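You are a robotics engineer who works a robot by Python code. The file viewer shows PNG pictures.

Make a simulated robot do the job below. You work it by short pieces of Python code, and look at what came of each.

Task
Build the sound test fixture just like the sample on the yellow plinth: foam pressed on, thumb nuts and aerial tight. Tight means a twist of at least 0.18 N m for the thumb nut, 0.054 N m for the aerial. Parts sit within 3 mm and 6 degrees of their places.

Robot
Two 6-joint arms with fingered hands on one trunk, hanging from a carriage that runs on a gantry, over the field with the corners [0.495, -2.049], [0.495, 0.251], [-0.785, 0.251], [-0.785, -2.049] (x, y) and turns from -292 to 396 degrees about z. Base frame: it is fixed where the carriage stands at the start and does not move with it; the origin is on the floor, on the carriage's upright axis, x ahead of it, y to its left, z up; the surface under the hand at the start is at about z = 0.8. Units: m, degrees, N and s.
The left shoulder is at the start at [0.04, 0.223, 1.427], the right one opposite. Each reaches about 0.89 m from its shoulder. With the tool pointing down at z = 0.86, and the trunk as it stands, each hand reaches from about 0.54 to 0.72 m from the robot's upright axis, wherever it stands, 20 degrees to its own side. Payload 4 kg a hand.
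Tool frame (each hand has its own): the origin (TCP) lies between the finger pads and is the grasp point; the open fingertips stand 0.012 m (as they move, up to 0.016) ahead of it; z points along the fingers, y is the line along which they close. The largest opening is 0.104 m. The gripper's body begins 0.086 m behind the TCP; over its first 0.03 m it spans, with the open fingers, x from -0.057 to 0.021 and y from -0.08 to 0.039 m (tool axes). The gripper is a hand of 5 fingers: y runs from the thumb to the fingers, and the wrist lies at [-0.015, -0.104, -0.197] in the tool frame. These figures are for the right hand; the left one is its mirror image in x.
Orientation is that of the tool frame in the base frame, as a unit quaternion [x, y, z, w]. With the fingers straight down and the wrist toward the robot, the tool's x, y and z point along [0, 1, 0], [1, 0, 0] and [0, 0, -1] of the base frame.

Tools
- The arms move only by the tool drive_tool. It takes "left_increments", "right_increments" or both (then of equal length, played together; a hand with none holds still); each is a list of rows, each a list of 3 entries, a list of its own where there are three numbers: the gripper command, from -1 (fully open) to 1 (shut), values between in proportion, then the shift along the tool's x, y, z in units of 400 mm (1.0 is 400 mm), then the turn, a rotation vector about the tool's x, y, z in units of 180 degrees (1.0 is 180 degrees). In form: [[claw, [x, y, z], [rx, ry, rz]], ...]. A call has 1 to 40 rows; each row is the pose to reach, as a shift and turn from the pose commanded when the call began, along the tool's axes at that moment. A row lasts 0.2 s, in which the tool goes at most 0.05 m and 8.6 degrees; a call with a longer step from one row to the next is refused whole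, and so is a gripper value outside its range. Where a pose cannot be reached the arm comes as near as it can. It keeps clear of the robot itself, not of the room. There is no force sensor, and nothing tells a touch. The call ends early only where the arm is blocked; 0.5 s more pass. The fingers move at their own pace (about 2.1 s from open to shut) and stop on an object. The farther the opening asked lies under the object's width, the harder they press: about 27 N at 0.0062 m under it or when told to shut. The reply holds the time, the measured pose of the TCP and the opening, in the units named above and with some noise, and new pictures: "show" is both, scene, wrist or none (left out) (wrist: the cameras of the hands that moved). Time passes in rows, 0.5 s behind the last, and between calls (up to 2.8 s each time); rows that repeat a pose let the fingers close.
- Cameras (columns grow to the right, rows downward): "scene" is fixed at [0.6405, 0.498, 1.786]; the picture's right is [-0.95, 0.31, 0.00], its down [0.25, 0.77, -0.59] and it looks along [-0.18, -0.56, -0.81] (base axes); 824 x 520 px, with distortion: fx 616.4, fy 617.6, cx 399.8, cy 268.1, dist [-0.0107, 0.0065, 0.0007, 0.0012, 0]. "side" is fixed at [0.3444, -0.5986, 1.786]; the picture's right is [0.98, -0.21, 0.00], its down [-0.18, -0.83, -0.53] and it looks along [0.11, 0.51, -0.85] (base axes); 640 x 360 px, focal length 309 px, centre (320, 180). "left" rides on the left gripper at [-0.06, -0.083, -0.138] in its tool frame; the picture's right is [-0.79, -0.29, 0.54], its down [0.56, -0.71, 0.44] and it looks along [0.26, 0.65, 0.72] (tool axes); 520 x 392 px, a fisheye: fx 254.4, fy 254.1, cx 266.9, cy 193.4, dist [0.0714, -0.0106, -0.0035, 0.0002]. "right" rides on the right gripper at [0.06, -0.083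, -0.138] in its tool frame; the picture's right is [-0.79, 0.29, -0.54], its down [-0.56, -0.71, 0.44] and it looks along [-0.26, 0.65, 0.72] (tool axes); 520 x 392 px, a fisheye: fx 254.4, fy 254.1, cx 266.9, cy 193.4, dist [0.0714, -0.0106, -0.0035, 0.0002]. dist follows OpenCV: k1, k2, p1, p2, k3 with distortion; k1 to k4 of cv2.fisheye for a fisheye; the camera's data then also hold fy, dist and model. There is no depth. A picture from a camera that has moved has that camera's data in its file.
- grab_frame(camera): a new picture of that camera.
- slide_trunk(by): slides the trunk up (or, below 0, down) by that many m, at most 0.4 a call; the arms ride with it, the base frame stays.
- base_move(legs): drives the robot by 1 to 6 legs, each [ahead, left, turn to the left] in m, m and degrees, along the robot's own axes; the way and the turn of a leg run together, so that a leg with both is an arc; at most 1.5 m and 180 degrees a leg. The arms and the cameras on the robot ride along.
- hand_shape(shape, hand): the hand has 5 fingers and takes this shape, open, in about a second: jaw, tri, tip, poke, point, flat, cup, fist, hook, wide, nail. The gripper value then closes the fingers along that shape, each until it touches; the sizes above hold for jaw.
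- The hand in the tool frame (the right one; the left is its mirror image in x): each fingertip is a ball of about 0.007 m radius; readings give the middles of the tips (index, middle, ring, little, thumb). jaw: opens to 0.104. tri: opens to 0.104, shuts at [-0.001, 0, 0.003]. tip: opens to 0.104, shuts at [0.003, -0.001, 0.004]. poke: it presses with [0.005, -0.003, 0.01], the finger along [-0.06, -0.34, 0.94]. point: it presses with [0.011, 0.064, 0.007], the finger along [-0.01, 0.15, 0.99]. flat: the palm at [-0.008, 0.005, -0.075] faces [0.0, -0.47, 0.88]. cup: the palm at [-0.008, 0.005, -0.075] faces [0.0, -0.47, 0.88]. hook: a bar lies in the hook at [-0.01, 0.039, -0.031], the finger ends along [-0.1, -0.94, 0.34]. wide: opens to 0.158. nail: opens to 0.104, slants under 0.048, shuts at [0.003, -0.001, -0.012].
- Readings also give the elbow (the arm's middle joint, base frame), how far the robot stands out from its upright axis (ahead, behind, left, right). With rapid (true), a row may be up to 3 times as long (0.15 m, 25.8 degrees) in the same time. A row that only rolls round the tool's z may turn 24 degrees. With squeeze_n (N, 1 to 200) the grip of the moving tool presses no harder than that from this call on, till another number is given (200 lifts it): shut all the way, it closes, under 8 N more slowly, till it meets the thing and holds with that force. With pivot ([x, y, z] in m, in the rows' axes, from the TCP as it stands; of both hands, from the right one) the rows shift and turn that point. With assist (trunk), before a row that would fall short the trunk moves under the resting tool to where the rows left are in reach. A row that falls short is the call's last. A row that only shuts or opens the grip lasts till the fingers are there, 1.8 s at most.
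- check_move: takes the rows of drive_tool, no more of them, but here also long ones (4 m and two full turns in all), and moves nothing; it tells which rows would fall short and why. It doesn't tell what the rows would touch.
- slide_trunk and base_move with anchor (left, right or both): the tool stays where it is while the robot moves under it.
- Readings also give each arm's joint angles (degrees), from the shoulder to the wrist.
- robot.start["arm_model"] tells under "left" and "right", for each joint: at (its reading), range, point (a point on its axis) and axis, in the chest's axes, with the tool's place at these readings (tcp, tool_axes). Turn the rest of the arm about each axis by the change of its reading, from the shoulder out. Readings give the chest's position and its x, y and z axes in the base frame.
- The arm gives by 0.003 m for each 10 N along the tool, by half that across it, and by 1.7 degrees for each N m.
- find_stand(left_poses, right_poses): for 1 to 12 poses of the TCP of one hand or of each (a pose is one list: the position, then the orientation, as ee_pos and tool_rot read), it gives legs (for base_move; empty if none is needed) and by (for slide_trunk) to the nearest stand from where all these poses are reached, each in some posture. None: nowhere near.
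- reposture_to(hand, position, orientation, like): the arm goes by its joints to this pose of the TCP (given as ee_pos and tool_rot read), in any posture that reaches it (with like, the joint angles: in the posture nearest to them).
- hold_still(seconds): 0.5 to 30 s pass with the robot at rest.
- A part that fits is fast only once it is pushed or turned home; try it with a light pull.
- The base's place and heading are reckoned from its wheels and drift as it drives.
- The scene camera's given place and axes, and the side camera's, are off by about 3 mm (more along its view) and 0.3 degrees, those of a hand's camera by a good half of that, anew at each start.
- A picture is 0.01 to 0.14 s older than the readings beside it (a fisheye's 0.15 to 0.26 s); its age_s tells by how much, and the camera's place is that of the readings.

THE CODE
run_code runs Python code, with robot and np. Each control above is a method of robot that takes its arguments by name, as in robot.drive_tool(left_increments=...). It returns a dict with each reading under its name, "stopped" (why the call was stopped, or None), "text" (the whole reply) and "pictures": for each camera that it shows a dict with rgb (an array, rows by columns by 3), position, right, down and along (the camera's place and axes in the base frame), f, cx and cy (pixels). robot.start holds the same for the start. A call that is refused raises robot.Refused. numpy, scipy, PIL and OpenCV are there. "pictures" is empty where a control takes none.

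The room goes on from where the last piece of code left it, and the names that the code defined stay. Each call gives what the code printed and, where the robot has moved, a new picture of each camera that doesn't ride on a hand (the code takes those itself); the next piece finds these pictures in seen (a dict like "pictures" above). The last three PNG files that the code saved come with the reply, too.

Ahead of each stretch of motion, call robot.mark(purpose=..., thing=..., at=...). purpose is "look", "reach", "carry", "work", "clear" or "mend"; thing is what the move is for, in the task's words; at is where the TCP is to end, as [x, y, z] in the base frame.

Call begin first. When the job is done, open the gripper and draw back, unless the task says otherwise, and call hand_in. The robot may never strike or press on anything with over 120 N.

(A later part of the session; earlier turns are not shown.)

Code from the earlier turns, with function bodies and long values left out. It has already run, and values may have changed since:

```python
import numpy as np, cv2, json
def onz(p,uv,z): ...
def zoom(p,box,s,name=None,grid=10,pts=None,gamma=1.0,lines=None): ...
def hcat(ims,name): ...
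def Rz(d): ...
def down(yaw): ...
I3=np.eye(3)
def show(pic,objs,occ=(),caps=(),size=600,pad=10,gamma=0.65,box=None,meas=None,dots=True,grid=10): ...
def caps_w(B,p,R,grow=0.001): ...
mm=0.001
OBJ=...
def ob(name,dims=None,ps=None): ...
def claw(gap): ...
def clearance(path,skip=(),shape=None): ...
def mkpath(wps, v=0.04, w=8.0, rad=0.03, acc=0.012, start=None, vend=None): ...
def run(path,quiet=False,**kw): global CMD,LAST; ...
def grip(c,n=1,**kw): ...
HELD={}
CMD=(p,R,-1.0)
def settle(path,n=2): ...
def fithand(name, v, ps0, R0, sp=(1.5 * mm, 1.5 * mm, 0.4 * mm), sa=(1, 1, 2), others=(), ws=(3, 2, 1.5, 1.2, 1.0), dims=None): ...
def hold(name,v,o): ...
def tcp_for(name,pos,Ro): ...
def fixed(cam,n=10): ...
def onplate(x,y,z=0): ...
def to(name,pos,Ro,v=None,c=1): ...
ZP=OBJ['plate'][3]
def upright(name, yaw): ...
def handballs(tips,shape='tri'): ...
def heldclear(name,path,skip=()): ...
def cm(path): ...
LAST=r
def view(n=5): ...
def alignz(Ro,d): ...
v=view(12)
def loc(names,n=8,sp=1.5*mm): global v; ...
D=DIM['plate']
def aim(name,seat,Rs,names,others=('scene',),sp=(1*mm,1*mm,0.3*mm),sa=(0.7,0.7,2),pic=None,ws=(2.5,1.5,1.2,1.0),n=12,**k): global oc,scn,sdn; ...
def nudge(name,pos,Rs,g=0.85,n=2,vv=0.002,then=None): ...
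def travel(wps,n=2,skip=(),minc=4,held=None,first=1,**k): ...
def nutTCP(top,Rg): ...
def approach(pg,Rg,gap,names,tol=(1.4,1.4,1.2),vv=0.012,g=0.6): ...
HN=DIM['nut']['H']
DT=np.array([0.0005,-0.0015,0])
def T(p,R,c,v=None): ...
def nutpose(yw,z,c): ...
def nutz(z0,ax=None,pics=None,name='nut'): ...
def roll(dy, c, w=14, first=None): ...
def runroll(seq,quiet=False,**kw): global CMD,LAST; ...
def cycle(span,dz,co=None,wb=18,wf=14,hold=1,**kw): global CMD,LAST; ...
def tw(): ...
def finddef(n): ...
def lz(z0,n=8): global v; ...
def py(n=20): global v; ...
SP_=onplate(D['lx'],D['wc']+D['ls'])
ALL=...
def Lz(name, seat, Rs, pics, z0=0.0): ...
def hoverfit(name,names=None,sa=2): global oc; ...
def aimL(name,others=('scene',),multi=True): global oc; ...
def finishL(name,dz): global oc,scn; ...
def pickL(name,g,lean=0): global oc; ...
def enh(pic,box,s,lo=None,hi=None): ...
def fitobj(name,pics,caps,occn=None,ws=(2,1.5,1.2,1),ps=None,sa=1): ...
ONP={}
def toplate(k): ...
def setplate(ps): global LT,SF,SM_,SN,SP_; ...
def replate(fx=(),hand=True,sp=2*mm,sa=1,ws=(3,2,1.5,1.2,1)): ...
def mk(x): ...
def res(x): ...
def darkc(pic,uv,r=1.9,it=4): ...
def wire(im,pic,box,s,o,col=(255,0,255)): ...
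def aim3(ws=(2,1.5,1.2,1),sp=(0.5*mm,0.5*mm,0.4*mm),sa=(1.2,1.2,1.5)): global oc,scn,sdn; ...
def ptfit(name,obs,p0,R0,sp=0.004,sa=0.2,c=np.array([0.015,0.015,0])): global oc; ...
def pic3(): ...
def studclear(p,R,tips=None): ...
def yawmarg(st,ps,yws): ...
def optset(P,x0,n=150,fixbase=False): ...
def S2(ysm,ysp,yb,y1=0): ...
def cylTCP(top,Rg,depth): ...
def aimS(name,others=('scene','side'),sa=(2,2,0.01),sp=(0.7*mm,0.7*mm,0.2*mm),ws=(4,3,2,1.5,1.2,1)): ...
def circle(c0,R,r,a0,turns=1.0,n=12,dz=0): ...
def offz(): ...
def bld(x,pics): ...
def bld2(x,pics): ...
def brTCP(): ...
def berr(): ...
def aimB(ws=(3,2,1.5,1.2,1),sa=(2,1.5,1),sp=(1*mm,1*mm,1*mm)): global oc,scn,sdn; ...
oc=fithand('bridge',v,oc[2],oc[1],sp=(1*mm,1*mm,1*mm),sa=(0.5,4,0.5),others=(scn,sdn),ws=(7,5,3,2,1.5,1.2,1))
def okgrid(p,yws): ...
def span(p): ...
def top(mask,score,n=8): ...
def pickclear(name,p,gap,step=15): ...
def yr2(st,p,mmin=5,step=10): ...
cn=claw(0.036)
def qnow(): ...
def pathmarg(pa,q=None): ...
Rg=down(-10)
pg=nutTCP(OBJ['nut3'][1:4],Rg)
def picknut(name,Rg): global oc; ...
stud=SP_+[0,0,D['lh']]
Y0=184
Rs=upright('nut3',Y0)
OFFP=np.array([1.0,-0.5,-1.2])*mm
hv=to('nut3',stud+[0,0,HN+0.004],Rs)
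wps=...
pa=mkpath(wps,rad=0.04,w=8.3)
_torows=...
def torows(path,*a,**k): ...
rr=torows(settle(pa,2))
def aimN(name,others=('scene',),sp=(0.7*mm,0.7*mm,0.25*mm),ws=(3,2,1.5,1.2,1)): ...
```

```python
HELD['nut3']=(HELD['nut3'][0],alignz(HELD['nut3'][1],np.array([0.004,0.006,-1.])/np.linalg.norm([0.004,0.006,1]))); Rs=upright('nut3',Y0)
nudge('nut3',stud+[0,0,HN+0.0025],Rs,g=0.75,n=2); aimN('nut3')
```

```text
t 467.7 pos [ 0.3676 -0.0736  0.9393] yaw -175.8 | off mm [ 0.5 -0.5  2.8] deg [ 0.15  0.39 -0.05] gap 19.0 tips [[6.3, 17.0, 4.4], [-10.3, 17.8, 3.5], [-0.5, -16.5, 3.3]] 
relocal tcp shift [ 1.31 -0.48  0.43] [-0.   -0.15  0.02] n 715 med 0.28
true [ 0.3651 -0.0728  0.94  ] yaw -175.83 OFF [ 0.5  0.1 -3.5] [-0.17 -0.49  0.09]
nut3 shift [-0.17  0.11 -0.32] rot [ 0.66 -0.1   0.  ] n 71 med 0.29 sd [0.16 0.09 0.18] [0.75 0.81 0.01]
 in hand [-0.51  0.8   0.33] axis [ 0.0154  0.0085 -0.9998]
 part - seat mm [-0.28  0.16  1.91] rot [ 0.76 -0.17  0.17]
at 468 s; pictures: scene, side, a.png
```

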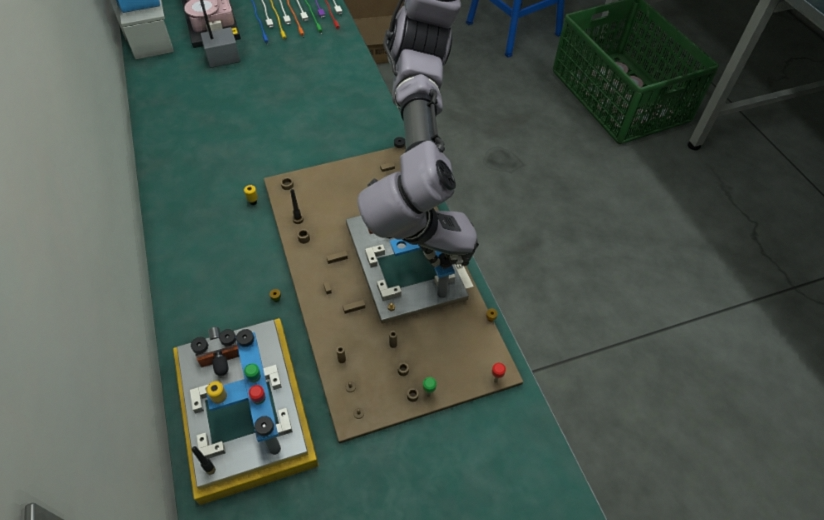

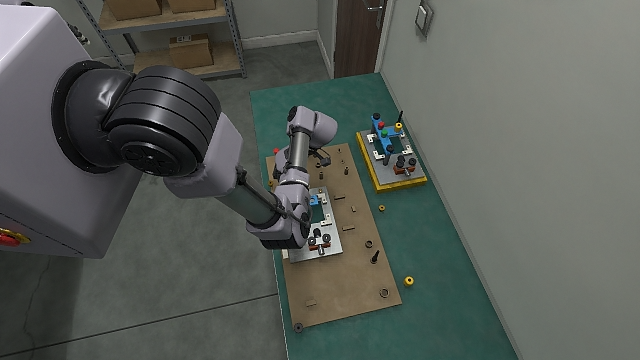

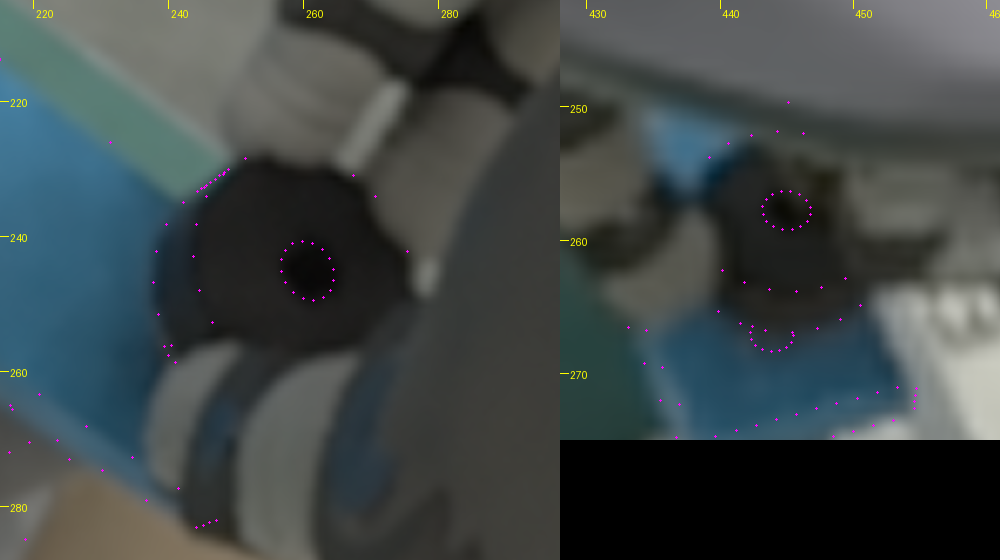

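```python
run(settle(mkpath([(CMD[0]+[0.0001,0,-0.0062],CMD[1],1)],v=0.002),2)); aimN('nut3',sp=(0.7*mm,0.7*mm,0.5*mm))
AX=stud.copy(); NOFF=np.array([-0.0012,0.0002,0])
pa=[nutpose(y,ZP+0.096,claw(0.034)) for y in range(184,40,-8)]; print(cm(pa)[:90],pathmarg(pa)[:2],clearance([(p-OFFP-R@DT,R,c) for p,R,c in pa],('plate',)))
```

```text
t 469.0 pos [ 0.3685 -0.0757  0.9319] yaw -175.7 | off mm [ 1.3 -2.6  1.6] deg [-0.02  0.55  0.04] gap 19.8 tips [[6.3, 17.0, 4.4], [-10.3, 17.8, 3.5], [-0.5, -16.5, 3.3]] 
relocal tcp shift [ 1.01 -1.3   0.79] [-0.02 -0.15  0.15] n 704 med 0.29
true [ 0.3658 -0.0736  0.9333] yaw -175.81 OFF [-0.2  0.8 -3. ] [-0.15 -0.49  0.07]
nut3 shift [-0.31 -0.09  0.07] rot [ 0.8  -0.43 -0.  ] n 67 med 0.29 sd [0.19 0.1  0.24] [0.83 0.85 0.01]
 in hand [-0.45  1.12  0.27] axis [ 0.0288  0.0171 -0.9994]
 part - seat mm [ 0.15 -0.69 -4.76] rot [ 1.55 -0.61  0.19]
every row is in reach (4.0, 10.6) {'bridge': np.float64(3.1), 'sp2': np.float64(16.5), 'L1': np.float64(70.3)}
at 469 s; pictures: scene, side, a.png
```

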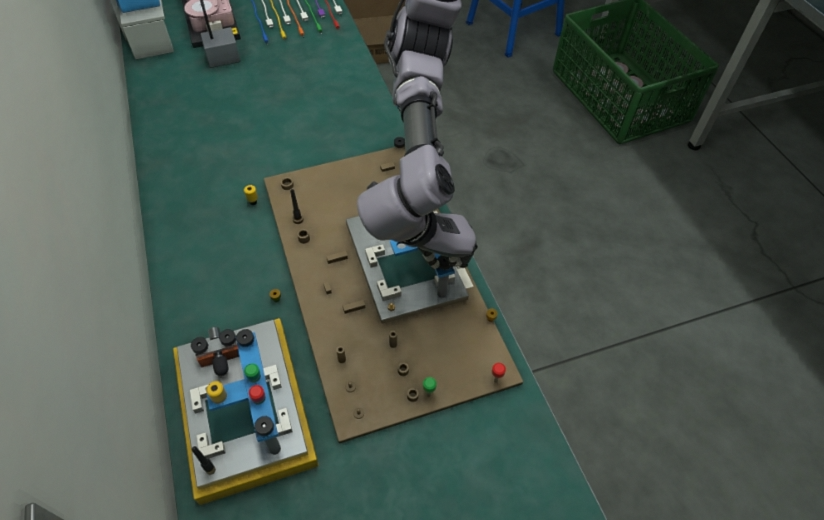

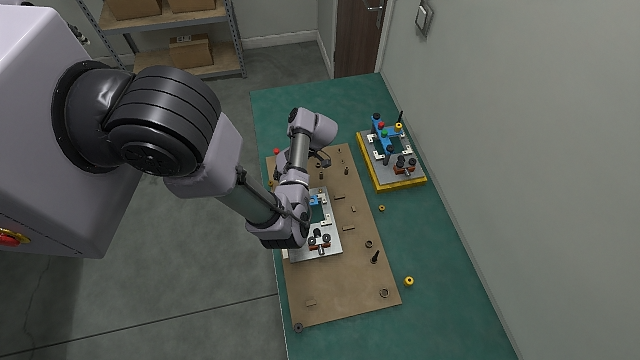

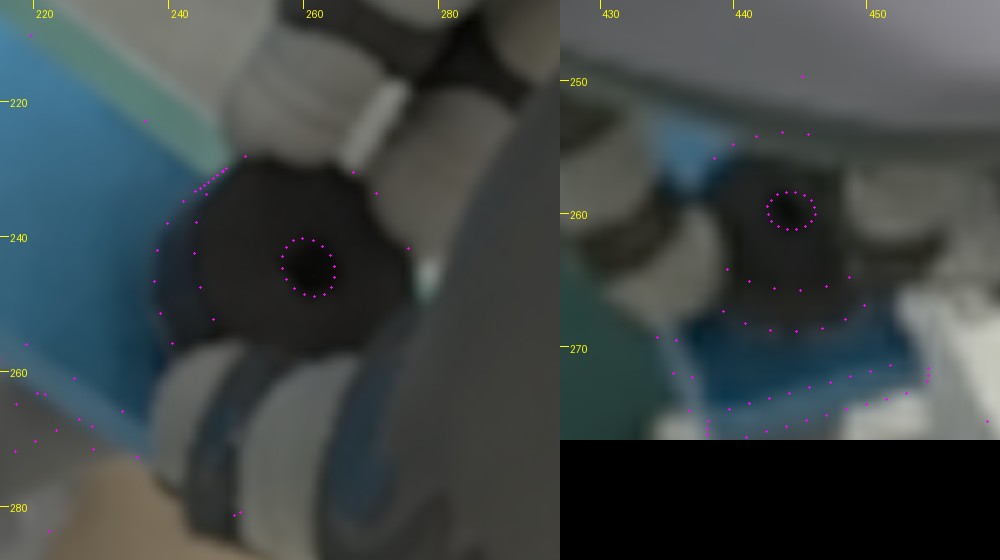

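```python
robot.mark(purpose='work',thing='thumb nut',at=[AX[0],AX[1],ZP+0.096])
OFFP=np.array([0.4,0.1,-2.6])*mm; OFFR=I3; NOFF=np.array([-0.0010,0.0006,0]); LMp=ALL
w=nutpose(186,0.9299,1); print(((w[0]-CMD[0])*1e3).round(1))
run(mkpath([w],v=0.002),quiet=True)
runroll(roll(-136,1,w=12)+[(-136,1)]*2); ZN=lz(ZP+0.1006); scn=fixed('scene',25); nutz(ZN,pics=[scn])
```

```text
[-0.  -0.5 -3. ]
t 473.1 pos [ 0.3637 -0.0743  0.9311] yaw 49.9 | off mm [ 1.3 -1.2  3.8] deg [-0.07  0.15 -0.13] gap 20.6 tips [[7.8, 17.9, 2.8], [-10.3, 17.8, 3.5], [0.9, -17.2, 2.2]] 
   yaw lag 0.18 axis in hand [-0.5  0.3 -0.8] tw -2.2 nut top over plate 100.90 sd 0.26 xy [-0.11  0.25] n 39 med 0.17
nut top over plate 102.20 sd 0.67 xy [-0.02 -0.  ] n 6 med 0.39
at 473 s; pictures: scene, side
```

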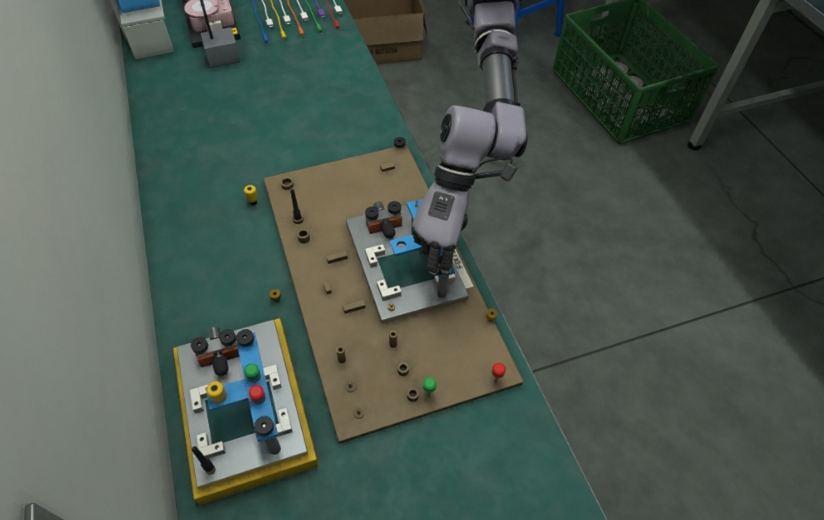

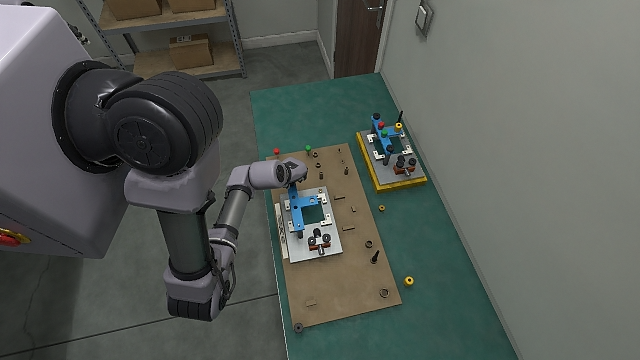

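```python
CO=claw(0.034); NOFF=np.array([-0.0012,0.0002,0])
def stalled():
    a=v['R'].T@(np.r_[AX[:2],v['p'][2]]-v['p']); t=np.array(LAST['right_fingertips'])
    return a[0]<-0.0038 or tw()<-4.5 or t[0,1]<0.0128
for i in range(6):
    cycle(138,-0.0002 if i==0 else 0.00036,wb=19,wf=14,hold=1,squeeze_n=12); ZN=lz(ZN-0.00038)
    if stalled(): print('STALL'); break
```

```text
t 480.6 pos [ 0.3648 -0.0748  0.9304] yaw 49.9 | off mm [ 2.4 -1.7  2.9] deg [-0.03  0.25 -0.13] gap 18.6 tips [[7.1, 17.1, 3.6], [-10.5, 16.8, 3.7], [0.9, -17.2, 2.2]] 
   yaw lag 0.29 axis in hand [-1.  -0.1 -0.5] tw -2.6 nut top over plate 100.48 sd 0.29 xy [-0.05  0.1 ] n 35 med 0.23
t 487.8 pos [ 0.3641 -0.0732  0.9295] yaw 49.9 | off mm [ 1.7 -0.1  2.4] deg [ 0.2   0.54 -0.13] gap 19.0 tips [[7.1, 17.1, 3.6], [-10.5, 16.8, 3.7], [1.2, -17.3, 3.6]] 
   yaw lag 0.75 axis in hand [-1.  -0.6 -1.1] tw -2.9 nut top over plate 100.40 sd 0.26 xy [-0.09  0.21] n 39 med 0.23
t 495.2 pos [ 0.3629 -0.0737  0.9286] yaw 50.0 | off mm [ 0.5 -0.6  1.8] deg [0.08 0.22 0.01] gap 17.2 tips [[7.1, 17.1, 3.6], [-10.5, 16.8, 3.7], [-0.4, -17.4, 3.1]] 
   yaw lag 1.40 axis in hand [-1.7 -0.6 -2.3] tw -1.3 nut top over plate 99.62 sd 0.24 xy [-0.12  0.25] n 40 med 0.20
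t 502.7 pos [ 0.3634 -0.0724  0.9284] yaw 50.0 | off mm [1.  0.7 2. ] deg [0.19 0.18 0.01] gap 19.0 tips [[7.3, 15.3, 3.8], [-10.5, 16.8, 3.7], [-0.4, -17.5, 2.2]] 
   yaw lag 0.19 axis in hand [-2.3 -1.  -1.5] tw -1.2 nut top over plate 99.21 sd 0.24 xy [-0.1   0.22] n 39 med 0.21
t 510.2 pos [ 0.3635 -0.0739  0.9281] yaw 49.9 | off mm [ 1.1 -0.8  2. ] deg [ 0.16  0.43 -0.13] gap 20.8 tips [[7.4, 15.7, 3.1], [-10.2, 16.9, 4.3], [-0.3, -17.2, 2.4]] 
   yaw lag 0.35 axis in hand [-1.9 -0.4 -2.1] tw -1.1 nut top over plate 98.66 sd 0.24 xy [-0.11  0.26] n 39 med 0.17
t 517.7 pos [ 0.3631 -0.0739  0.9279] yaw 50.1 | off mm [ 0.7 -0.8  2.2] deg [0.44 0.21 0.12] gap 18.6 tips [[7.0, 16.2, 3.6], [-10.2, 16.9, 4.3], [-1.1, -17.9, 2.4]] 
   yaw lag 0.77 axis in hand [-2.3 -0.2 -1.6] tw -0.5 nut top over plate 97.99 sd 0.27 xy [-0.03  0.05] n 36 med 0.37
at 518 s; pictures: scene, side
```

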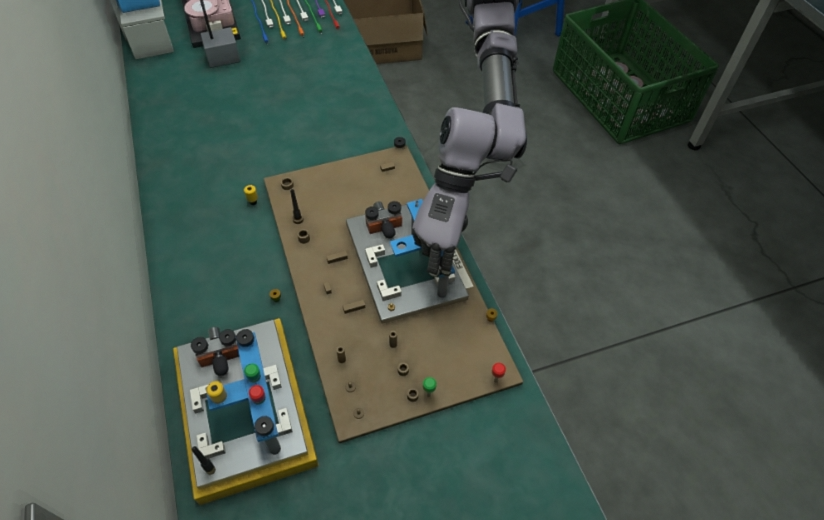

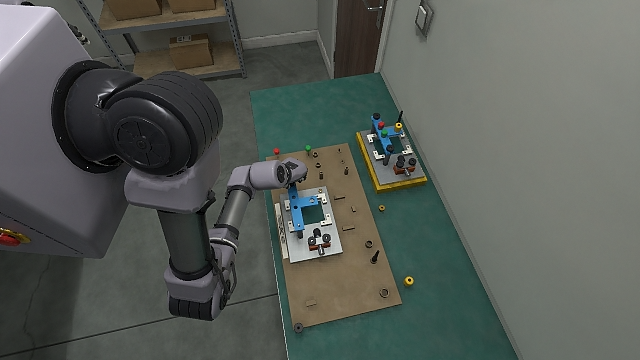

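```python
for i in range(6):
    cycle(138,0.0003 if i<4 else 0.0001,wb=19,wf=14,hold=1); ZN=lz(ZN-0.0003)
    if stalled(): print('STALL'); break
zoom(v,(228,200,298,290),6,gamma=0.55).save('a.png')
```

```text
t 525.3 pos [ 0.363  -0.0731  0.9267] yaw 49.8 | off mm [ 0.6 -0.   1.3] deg [ 0.33  0.24 -0.24] gap 18.7 tips [[7.3, 14.7, 4.0], [-9.9, 17.5, 4.7], [-1.5, -16.8, 2.1]] 
   yaw lag -0.38 axis in hand [-2.7 -0.1 -1. ] tw 0.2 nut top over plate 97.89 sd 0.24 xy [-0.09  0.21] n 40 med 0.21
t 532.7 pos [ 0.3632 -0.0728  0.9264] yaw 49.8 | off mm [0.8 0.3 1.3] deg [ 0.12  0.32 -0.24] gap 19.0 tips [[7.3, 14.7, 4.0], [-10.0, 17.4, 3.9], [-0.2, -17.0, 1.8]] 
   yaw lag 0.10 axis in hand [-2.6 -0.7 -1.2] tw -1.2 nut top over plate 97.85 sd 0.25 xy [-0.07  0.14] n 33 med 0.20
t 539.7 pos [ 0.3628 -0.0722  0.9252] yaw 50.0 | off mm [0.4 0.9 0.4] deg [0.04 0.11 0.01] gap 19.9 tips [[7.3, 14.7, 4.0], [-10.0, 17.4, 3.9], [-1.0, -16.4, 2.3]] 
   yaw lag 1.06 axis in hand [-3.1 -0.4 -1.7] tw -0.4 nut top over plate 97.22 sd 0.26 xy [-0.18  0.38] n 32 med 0.21
t 547.0 pos [ 0.3631 -0.0726  0.9247] yaw 50.3 | off mm [0.7 0.5 0.2] deg [0.29 0.14 0.27] gap 18.6 tips [[7.3, 14.7, 4.0], [-10.2, 17.9, 4.6], [-1.0, -16.4, 2.3]] 
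   yaw lag 2.66 axis in hand [-2.8 -0.6 -1.3] tw -0.5 nut top over plate 97.94 sd 0.26 xy [-0.15  0.3 ] n 35 med 0.25
t 554.4 pos [ 0.3622 -0.0732  0.9267] yaw 50.2 | off mm [-0.2 -0.1  2.3] deg [0.16 0.43 0.23] gap 21.9 tips [[7.2, 15.1, 3.4], [-10.2, 17.9, 4.6], [-0.4, -16.5, 2.1]] 
   yaw lag 0.47 axis in hand [-3.5  0.1 -1.1] tw -1.1 nut top over plate 97.49 sd 0.28 xy [-0.07  0.15] n 29 med 0.34
t 561.6 pos [ 0.3609 -0.0651  0.9283] yaw 50.0 | off mm [-1.5  8.   4. ] deg [1.36 0.72 0.01] gap 14.2 tips [[5.6, 6.8, 2.0], [-9.3, 19.4, 5.5], [1.1, -4.5, -1.3]] 
   yaw lag 0.93 axis in hand [-9.7 -5.  -3.4] tw -2.9 nut top over plate 96.07 sd 0.37 xy [-0.01  0.03] n 6 med 0.22
STALL
at 562 s; pictures: scene, side, a.png
```

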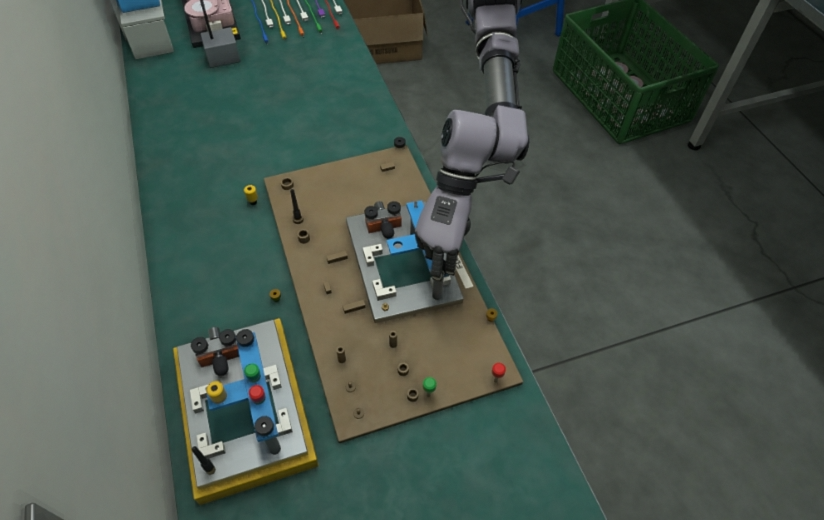

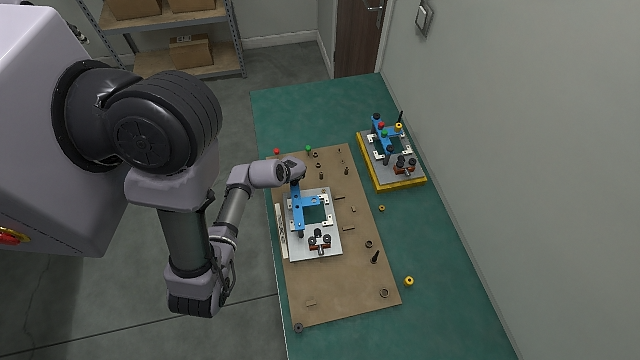

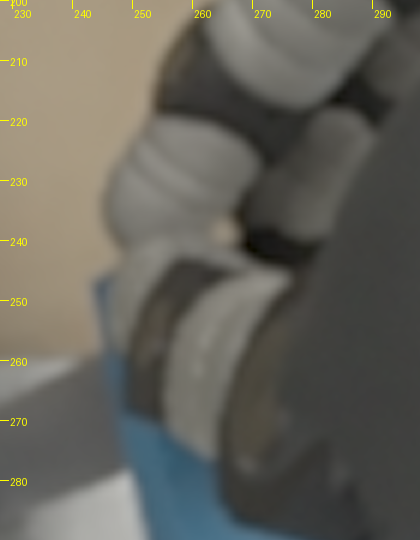

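```python
scn=fixed('scene',30); sdn=fixed('side',30); PB=list(OBJ['plate'][1:]); print(PB)
o=np.array(PB); best=[]
# rough start from the plate's corners in the scene picture
c1=onz(scn,(374.8,319.0),ZP); c2=onz(scn,(347.0,216.0),ZP); print(c1,onplate(D['px'],D['py']),c2,onplate(D['px'],-D['py']))
yw0=np.degrees(np.arctan2(*(c1-c2)[[1,0]]))-90; ctr=0.5*(c1+c2)-Rz(yw0)@[D['px'],0,0]
setplate([ctr[0],ctr[1],ZP,yw0]); print(OBJ['plate'])
v=view(20); v['caps']=caps_w(handballs(v['tips']),v['p'],v['R'],0.001)
for _ in range(2): setplate(replate((scn,sdn),hand=False,ws=(4,3,2,1.5,1.2,1)))
print(OBJ['plate']); loc(ALL,20)
print('nut axis in hand',(v['R'].T@(np.r_[SP_[:2],v['p'][2]]-v['p'])*1e3).round(1),'SP moved',((SP_[:2]-AX[:2])*1e3).round(1))
hcat([show(scn,[ob(k) for k in('plate','L1','L2','L3','L4','bridge','nut1','nut2','sp1','sp2')],caps=v['caps'],size=750,box=(335,190,480,335)),show(v['c'],[ob(k) for k in ALL if k not in HELD],caps=v['caps'],size=750,box=(60,100,400,392),grid=50)],'a.png')
```

```text
[np.float64(0.4019938446926068), np.float64(-0.1780956383512292), np.float64(0.830691734681855), np.float64(-0.7265533906586495)]
[ 0.4982 -0.0582  0.8307] [ 0.4876 -0.0556  0.8307] [ 0.48   -0.3083  0.8307] [ 0.4845 -0.3028  0.8307]
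['plate', np.float64(0.40523838343349294), np.float64(-0.1771488501188511), np.float64(0.830691734681855), np.float64(-4.168543930122837)]
plate moved [ 1.62 -1.41] yaw 0.57 sd [0.04 0.05] 0.028 n 1452 med 0.20
plate moved [-0. -0.] yaw -0.00 sd [0.04 0.05] 0.028 n 1451 med 0.20
['plate', np.float64(0.40685538351663986), np.float64(-0.17856062082239432), np.float64(0.830691734681855), np.float64(-3.5976639933679366)]
relocal tcp shift [ 0.93 -0.77 -0.11] [-0.2   0.73  0.76] n 633 med 0.34
true [ 0.3607 -0.0624  0.9288] yaw 51.11 OFF [ 3.1 -9.8 -4.5] [-0.93 -1.08 -1.11]
nut axis in hand [-16.5   2.   -0.4] SP moved [10.2  1.3]
at 562 s; pictures: a.png
```

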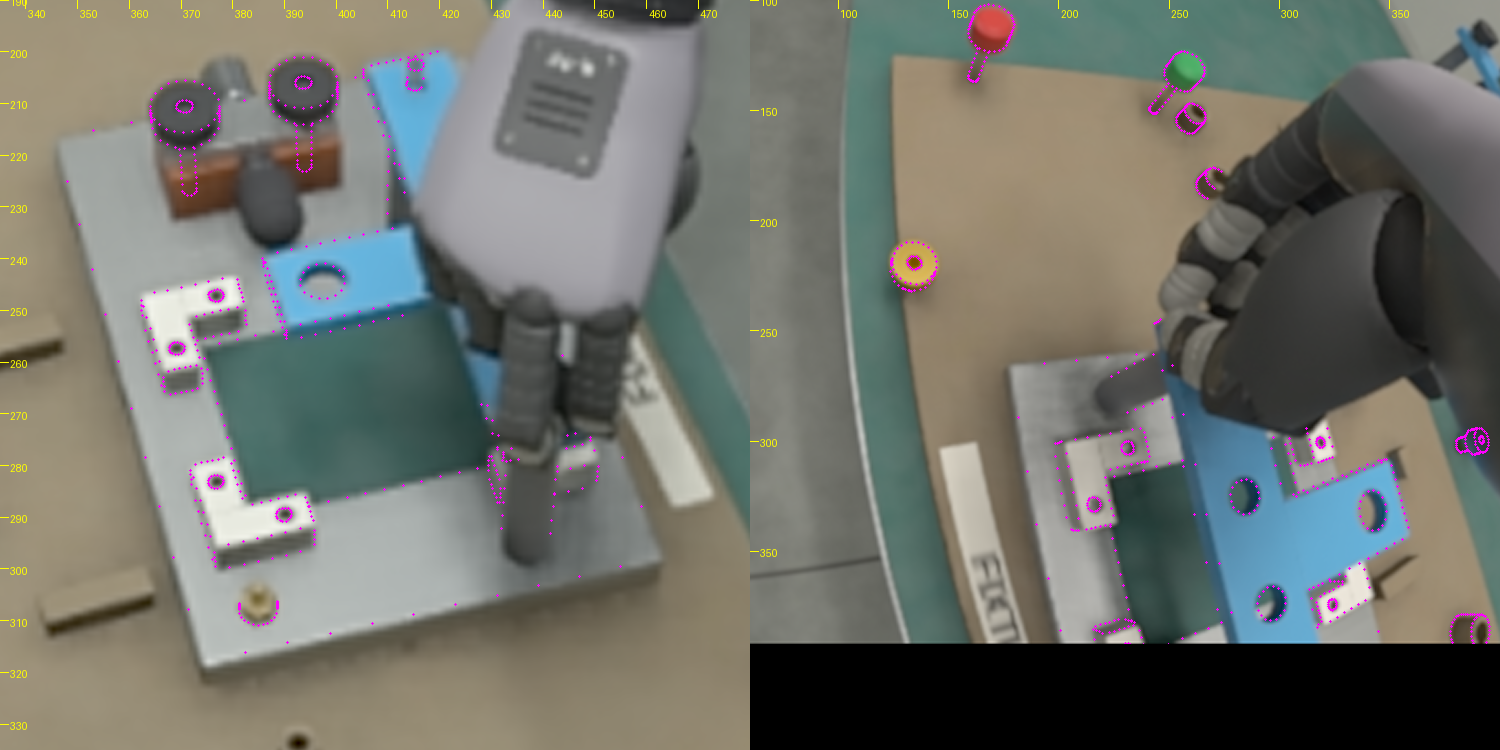

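```python
robot.mark(purpose='mend',thing='thumb nut',at=[SP_[0],SP_[1],ZP+0.096])
rel=(CMD[0]+[-0.002,0.009,0.0015],CMD[1],CO)
run([rel,rel],quiet=True)
scn=fixed('scene',20); sdn=fixed('side',20); v=view(10); v['caps']=caps_w(handballs(v['tips']),v['p'],v['R'],0.001); setplate(replate((scn,sdn),hand=False)); loc(ALL,10)
print('nut axis in hand',(v['R'].T@(np.r_[SP_[:2],v['p'][2]]-v['p'])*1e3).round(1))
AX=SP_+[0,0,D['lh']]; OFFP=np.array([0.9,-0.2,-1.8])*mm; OFFR=I3; NOFF=np.array([-0.0008,0,0])
path=settle(mkpath([nutpose(60,ZP+0.0962,CO),nutpose(88,ZP+0.0955,CO)],v=0.01,w=8,rad=0.002),2); print(cm(path)); run(path)
loc(ALL,15); print('nut axis in hand',(v['R'].T@(np.r_[AX[:2],v['p'][2]]-v['p'])*1e3).round(1)); ZN=nutz(ZP+0.097)
zoom(v,(228,200,298,290),6,gamma=0.55).save('a.png')
```

```text
plate moved [-0.04 -0.03] yaw 0.00 sd [0.04 0.05] 0.029 n 1445 med 0.20
relocal tcp shift [ 0.54 -0.39  0.39] [ 0.15  0.09 -0.02] n 629 med 0.30
true [ 0.3615 -0.0619  0.9272] yaw 49.79 OFF [ 0.2 -1.3 -1.5] [ 0.09 -0.56  0.21]
nut axis in hand [-16.1   1.4  -0.1]
every row is in reach
t 564.5 pos [ 0.3743 -0.075   0.926 ] yaw 87.9 | off mm [ 0.1 -2.1  1.6] deg [ 0.01  0.34 -0.06] gap 35.1 tips [[8.7, 24.2, 4.0], [-10.1, 24.2, 4.0], [0.2, -25.3, 2.4]] 
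relocal tcp shift [ 1.76 -0.22  0.53] [-0.03 -0.18  0.01] n 482 med 0.30
true [ 0.3732 -0.0717  0.9271] yaw 87.90 OFF [ 1.6  0.2 -2.7] [-0.07 -0.25  0.1 ]
nut axis in hand [-1.5  0.5 -0. ]
nut top over plate 96.83 sd 0.24 xy [ 0.08 -0.06] n 41 med 0.35
at 565 s; pictures: scene, side, a.png
```

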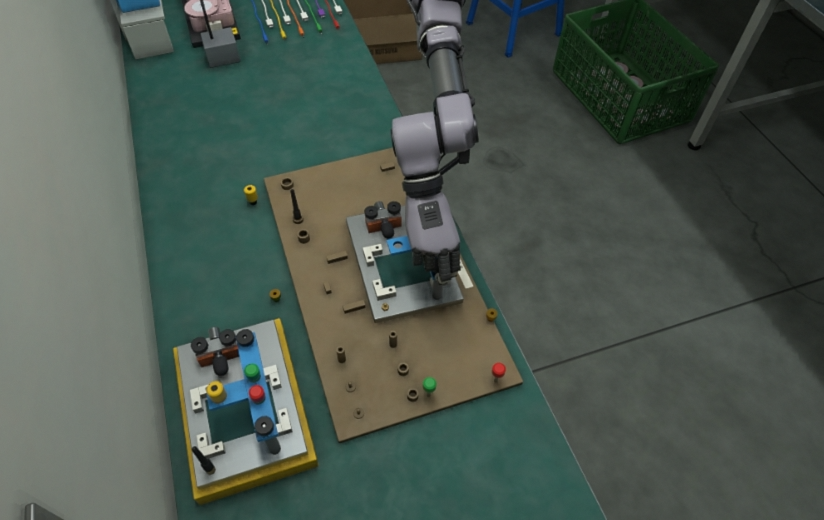

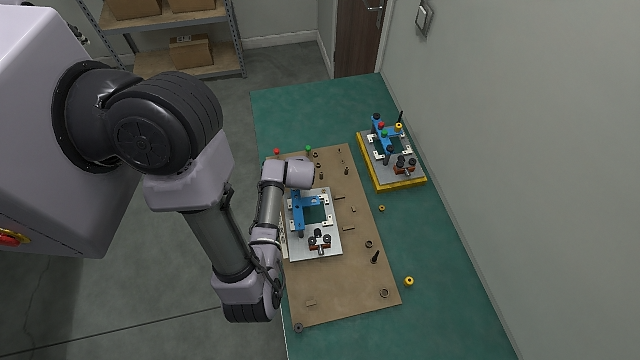

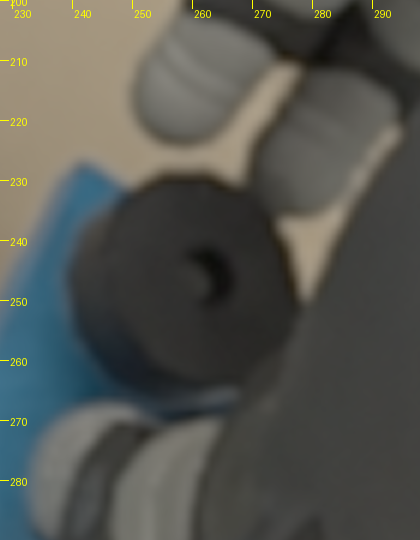

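```python
robot.mark(purpose='work',thing='thumb nut',at=[AX[0],AX[1],ZP+0.096])
def finaltwist(dz=-0.0008,ang=28,sq=25):
    global scn,sdn
    ims=[py()]
    w=(CMD[0]+[0,0,dz],CMD[1],CMD[2]); run([w,(w[0],w[1],1),(w[0],w[1],1)],quiet=True,squeeze_n=sq); ims.append(py())
    runroll(roll(-ang,1,w=7)+[(-ang,1)]*2); scn=fixed('scene',20); sdn=fixed('side',20); setplate(replate((scn,sdn),hand=False,ws=(4,3,2,1.5,1.2,1))); AX[:2]=STUD()[:2]; ims.append(py())
    runroll([(0,claw(0.036))]*2); ims.append(py()); nutz(ZP+0.097); hcat(ims,'a.png')
STUD=lambda:SP_
finaltwist()
```

```text
lag cam -0.10 enc -0.05 axis [-1.5  0.5] tips [[8.7, 24.2, 4.0], [-10.1, 24.2, 4.0], [0.2, -25.3, 2.4]]
lag cam -0.21 enc -0.08 axis [-1.5  0.1] tips [[6.7, 16.3, 3.7], [-9.4, 17.4, 4.6], [0.2, -16.1, 2.1]]
t 567.9 pos [ 0.3747 -0.0731  0.9249] yaw 60.3 | off mm [ 1.  -1.   1.3] deg [0.34 0.38 0.34] gap 16.5 tips [[6.8, 14.7, 4.3], [-9.9, 16.0, 3.0], [-5.1, -16.1, 2.3]] 
plate moved [ 0.04 -0.01] yaw -0.00 sd [0.04 0.05] 0.03 n 1340 med 0.19
lag cam 0.21 enc 0.30 axis [-1.7 -0.5] tips [[6.8, 14.7, 4.3], [-9.9, 16.0, 3.0], [-5.1, -16.1, 2.3]]
t 569.6 pos [ 0.3751 -0.0734  0.9249] yaw 60.0 | off mm [ 1.4 -1.3  1.3] deg [ 0.2   0.3  -0.02] gap 35.0 tips [[7.7, 24.9, 4.4], [-9.7, 24.9, 3.5], [0.7, -25.2, 3.2]] 
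lag cam -0.21 enc -0.11 axis [-1.  -0.4] tips [[7.7, 24.9, 4.4], [-9.7, 24.9, 3.5], [0.7, -25.2, 3.2]]
nut top over plate 97.43 sd 0.25 xy [-0.04  0.04] n 43 med 0.25
at 570 s; pictures: scene, side, a.png
```

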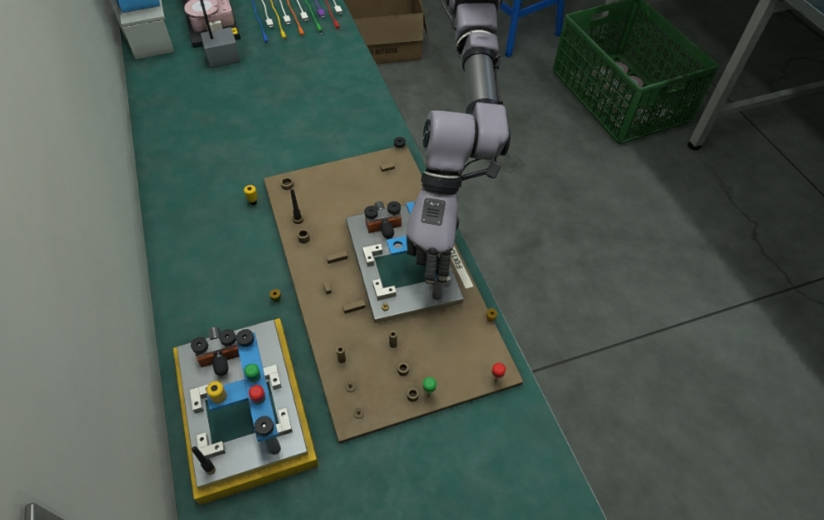

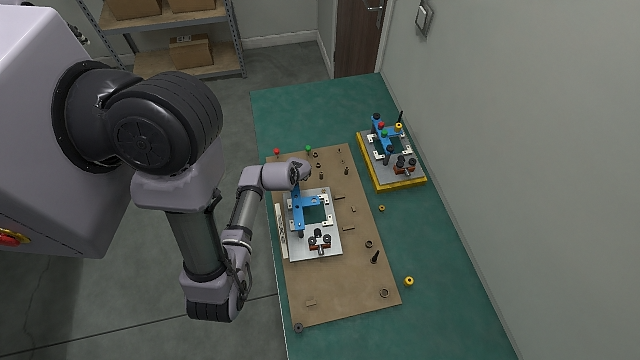

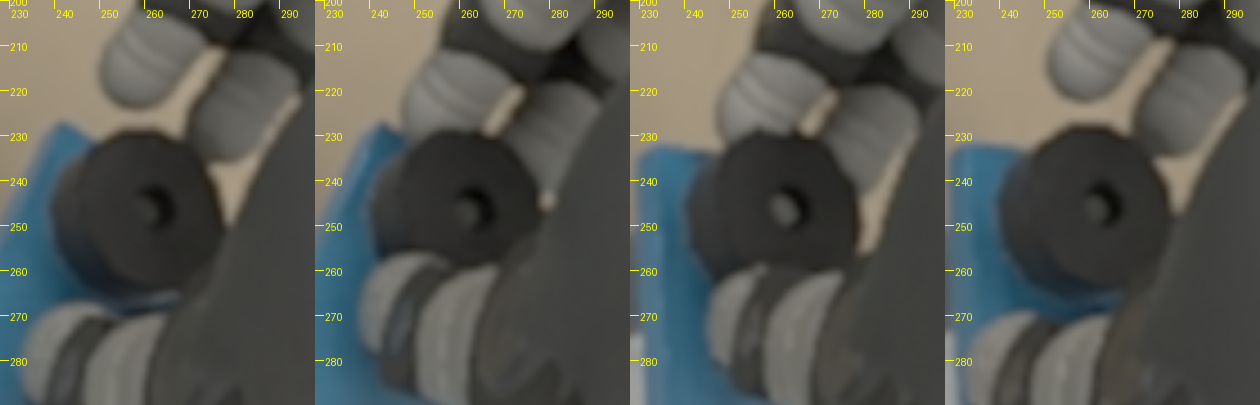

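```python
HELD.pop('nut3'); ONP['nut3']=(np.array([D['lx'],D['wc']+D['ls'],0.0971]),0); setplate(OBJ['plate'][1:])
OFFP=np.array([0.8,-0.3,-1.8])*mm; OFFR=I3; best=None
for yw in(125,145,165):
    Rg=down(yw); pg=nutTCP(OBJ['nut4'][1:4],Rg)
    for yv in(110,130):
        wps=[(CMD[0]+[0,0,0.03],CMD[1],cn),(np.array([0.365,-0.25,0.965]),down(yv),cn),T(pg+[0.008,0.03,0.07],Rg,cn),T(pg+[0,0,0.035],Rg,cn),T(pg+[0,0,0.014],Rg,cn,0.012)]
        pa=mkpath(wps,rad=0.03,w=8.3); m,s,q=pathmarg(pa); print(yw,yv,len(pa),m,s,q.round(0),list(clearance(pa[3:],('nut4',)).items())[0])
        if best is None or m-0.2*len(pa)>best[0]: best=(m-0.2*len(pa),yw,wps,pg)
_,yw,wps,pg=best; Rg=down(yw); print(yw)
```

```text
125 110 18 -99 99 [-64.  42. 123.  44. -20. -32.] ('stat', np.float64(13.8))
125 130 21 -99 99 [-63.  51. 123.  65. -24. -57.] ('stat', np.float64(13.8))
145 110 18 -99 99 [-64.  44. 123.  47. -21. -36.] ('stat', np.float64(13.8))
145 130 21 -99 99 [-66.  51. 121.  74. -24. -72.] ('stat', np.float64(13.8))
165 110 19 -99 99 [-66.  48. 122.  62. -20. -55.] ('stat', np.float64(13.9))
165 130 21 -99 99 [ -66.   49.  114.   84.  -36. -102.] ('stat', np.float64(13.9))
125
at 570 s; pictures: none, as the robot has not moved
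```

```python
import inspect
for n in ['travel','mkpath','pathmarg','cm','ikpath','approach','picknut','nutTCP','nutpose','cycle','finaltwist','runroll','roll','yr2']:
    try:
        finddef(n)
    except Exception as e:
        print(n,'ERR',e)
print(CMD)
print(LAST.keys())
```

```text
(array([ 0.3737, -0.0721,  0.9236]), array([[-0.866,  0.5  ,  0.   ],
       [ 0.5  ,  0.866,  0.   ],
       [ 0.   ,  0.   , -1.   ]]), 0.3076923076923077)
dict_keys(['stopped', 'text', 'time_s', 'left_ee_pos', 'left_tool_rot', 'left_finger_gap', 'left_shape', 'left_fingertips', 'left_joint angles', 'left_elbow', 'right_ee_pos', 'right_tool_rot', 'right_finger_gap', 'right_shape', 'right_fingertips', 'right_joint angles', 'right_elbow', "right joints allow a turn about the tool's z of", 'trunk travel left (down, up)', 'robot x, y, heading', 'stands out', 'chest position', 'chest axes', 'pictures'])
at 570 s; pictures: none, as the robot has not moved
```

```python
for n in ['travel','mkpath','pathmarg','cm','ikpath','approach','picknut','nutTCP','nutpose','cycle','finaltwist','runroll','roll','yr2']:
    try:
        r=finddef(n)
        if r is not None: print(r)
    except Exception as e:
        print(n,'ERR',e)
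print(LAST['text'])
```

```text
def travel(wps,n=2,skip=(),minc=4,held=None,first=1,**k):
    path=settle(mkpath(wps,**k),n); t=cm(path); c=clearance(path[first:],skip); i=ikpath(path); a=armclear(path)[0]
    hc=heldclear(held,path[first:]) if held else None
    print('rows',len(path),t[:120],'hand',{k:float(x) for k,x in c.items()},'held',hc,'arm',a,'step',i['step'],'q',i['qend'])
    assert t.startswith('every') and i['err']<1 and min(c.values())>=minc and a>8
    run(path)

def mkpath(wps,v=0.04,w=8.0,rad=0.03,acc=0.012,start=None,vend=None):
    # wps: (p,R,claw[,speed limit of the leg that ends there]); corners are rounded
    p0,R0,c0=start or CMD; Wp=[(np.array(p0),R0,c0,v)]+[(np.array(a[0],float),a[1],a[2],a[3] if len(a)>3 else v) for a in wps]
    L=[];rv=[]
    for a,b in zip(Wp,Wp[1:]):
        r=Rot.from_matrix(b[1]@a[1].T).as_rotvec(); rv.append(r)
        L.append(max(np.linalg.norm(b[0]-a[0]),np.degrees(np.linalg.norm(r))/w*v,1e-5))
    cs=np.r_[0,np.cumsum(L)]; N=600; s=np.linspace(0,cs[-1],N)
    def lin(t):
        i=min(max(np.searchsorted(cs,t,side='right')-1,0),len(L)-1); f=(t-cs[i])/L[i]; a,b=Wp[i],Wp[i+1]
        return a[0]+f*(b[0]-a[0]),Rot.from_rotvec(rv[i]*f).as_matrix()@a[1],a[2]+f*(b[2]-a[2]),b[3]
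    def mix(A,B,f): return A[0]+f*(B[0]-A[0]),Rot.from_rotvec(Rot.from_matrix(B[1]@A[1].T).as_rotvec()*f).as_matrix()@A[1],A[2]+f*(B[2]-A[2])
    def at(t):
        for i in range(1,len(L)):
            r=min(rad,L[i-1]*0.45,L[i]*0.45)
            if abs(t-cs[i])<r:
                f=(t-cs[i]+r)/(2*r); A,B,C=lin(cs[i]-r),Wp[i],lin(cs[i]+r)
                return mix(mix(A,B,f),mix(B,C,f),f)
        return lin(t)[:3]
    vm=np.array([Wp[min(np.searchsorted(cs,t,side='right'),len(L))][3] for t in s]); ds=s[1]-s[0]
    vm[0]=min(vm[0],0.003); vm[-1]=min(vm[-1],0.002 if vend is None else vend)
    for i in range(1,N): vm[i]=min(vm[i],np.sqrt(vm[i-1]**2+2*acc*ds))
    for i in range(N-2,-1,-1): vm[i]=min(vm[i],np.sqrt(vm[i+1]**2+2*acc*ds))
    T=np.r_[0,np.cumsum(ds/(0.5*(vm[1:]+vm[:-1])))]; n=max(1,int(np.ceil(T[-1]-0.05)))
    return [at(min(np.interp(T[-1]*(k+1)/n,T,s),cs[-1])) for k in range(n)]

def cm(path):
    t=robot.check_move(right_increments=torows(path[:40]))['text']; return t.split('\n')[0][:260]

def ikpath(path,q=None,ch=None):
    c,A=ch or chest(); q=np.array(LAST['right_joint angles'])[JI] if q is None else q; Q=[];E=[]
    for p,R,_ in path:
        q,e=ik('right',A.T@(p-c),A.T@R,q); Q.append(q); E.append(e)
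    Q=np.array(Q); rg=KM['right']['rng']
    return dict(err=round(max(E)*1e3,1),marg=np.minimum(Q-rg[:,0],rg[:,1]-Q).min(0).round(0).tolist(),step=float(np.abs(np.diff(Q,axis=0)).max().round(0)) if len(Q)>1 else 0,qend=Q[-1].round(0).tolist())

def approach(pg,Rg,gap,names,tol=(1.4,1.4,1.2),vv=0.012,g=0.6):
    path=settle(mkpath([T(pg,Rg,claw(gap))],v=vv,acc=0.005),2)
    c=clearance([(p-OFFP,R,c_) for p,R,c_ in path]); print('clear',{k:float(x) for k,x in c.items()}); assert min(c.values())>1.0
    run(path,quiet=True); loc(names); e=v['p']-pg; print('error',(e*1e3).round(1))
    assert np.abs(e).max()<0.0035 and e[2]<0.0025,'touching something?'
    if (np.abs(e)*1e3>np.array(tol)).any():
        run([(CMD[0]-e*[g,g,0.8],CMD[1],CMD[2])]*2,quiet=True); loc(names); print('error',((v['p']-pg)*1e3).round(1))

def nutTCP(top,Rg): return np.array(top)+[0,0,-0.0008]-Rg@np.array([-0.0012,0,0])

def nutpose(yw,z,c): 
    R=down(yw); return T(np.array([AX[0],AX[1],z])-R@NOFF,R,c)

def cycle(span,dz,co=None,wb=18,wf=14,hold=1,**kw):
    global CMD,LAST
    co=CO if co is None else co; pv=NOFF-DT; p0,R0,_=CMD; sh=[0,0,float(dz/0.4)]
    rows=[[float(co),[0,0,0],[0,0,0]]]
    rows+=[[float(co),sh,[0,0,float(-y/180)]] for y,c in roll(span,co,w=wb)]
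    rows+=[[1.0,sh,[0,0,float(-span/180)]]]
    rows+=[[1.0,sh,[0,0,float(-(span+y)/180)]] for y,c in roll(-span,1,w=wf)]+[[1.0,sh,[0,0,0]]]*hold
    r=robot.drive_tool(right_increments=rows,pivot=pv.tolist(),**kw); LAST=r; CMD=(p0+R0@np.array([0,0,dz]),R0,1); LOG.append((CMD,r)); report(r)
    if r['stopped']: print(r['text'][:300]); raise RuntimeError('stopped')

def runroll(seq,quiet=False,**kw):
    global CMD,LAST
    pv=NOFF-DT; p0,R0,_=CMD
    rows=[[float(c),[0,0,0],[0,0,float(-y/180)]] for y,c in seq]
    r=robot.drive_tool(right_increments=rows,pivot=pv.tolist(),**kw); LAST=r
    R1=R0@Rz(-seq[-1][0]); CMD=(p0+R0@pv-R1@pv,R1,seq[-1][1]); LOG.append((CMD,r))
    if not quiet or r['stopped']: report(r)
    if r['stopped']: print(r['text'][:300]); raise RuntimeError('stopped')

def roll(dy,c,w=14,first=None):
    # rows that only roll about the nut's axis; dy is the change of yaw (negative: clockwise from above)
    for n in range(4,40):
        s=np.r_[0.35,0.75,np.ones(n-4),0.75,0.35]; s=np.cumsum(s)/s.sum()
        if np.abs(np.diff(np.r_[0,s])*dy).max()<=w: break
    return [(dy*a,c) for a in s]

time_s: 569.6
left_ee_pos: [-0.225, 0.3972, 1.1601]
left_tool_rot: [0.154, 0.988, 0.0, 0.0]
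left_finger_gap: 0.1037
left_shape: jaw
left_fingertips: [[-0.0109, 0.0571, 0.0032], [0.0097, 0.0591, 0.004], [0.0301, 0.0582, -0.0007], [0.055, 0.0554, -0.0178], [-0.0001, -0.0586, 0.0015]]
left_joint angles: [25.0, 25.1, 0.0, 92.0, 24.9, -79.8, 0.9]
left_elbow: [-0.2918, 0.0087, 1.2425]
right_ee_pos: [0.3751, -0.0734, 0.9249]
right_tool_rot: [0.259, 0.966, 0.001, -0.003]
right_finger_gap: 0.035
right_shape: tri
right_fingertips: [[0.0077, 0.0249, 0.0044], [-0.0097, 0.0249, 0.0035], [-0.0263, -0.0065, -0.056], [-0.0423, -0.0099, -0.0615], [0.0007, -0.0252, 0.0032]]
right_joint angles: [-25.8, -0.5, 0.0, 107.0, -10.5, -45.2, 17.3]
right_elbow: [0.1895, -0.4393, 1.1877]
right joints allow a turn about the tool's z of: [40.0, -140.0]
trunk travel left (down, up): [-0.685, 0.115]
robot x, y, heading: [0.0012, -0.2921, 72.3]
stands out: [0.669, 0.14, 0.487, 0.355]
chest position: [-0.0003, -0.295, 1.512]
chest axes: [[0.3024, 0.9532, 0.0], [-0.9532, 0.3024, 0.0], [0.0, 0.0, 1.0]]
at 570 s; pictures: none, as the robot has not moved
```

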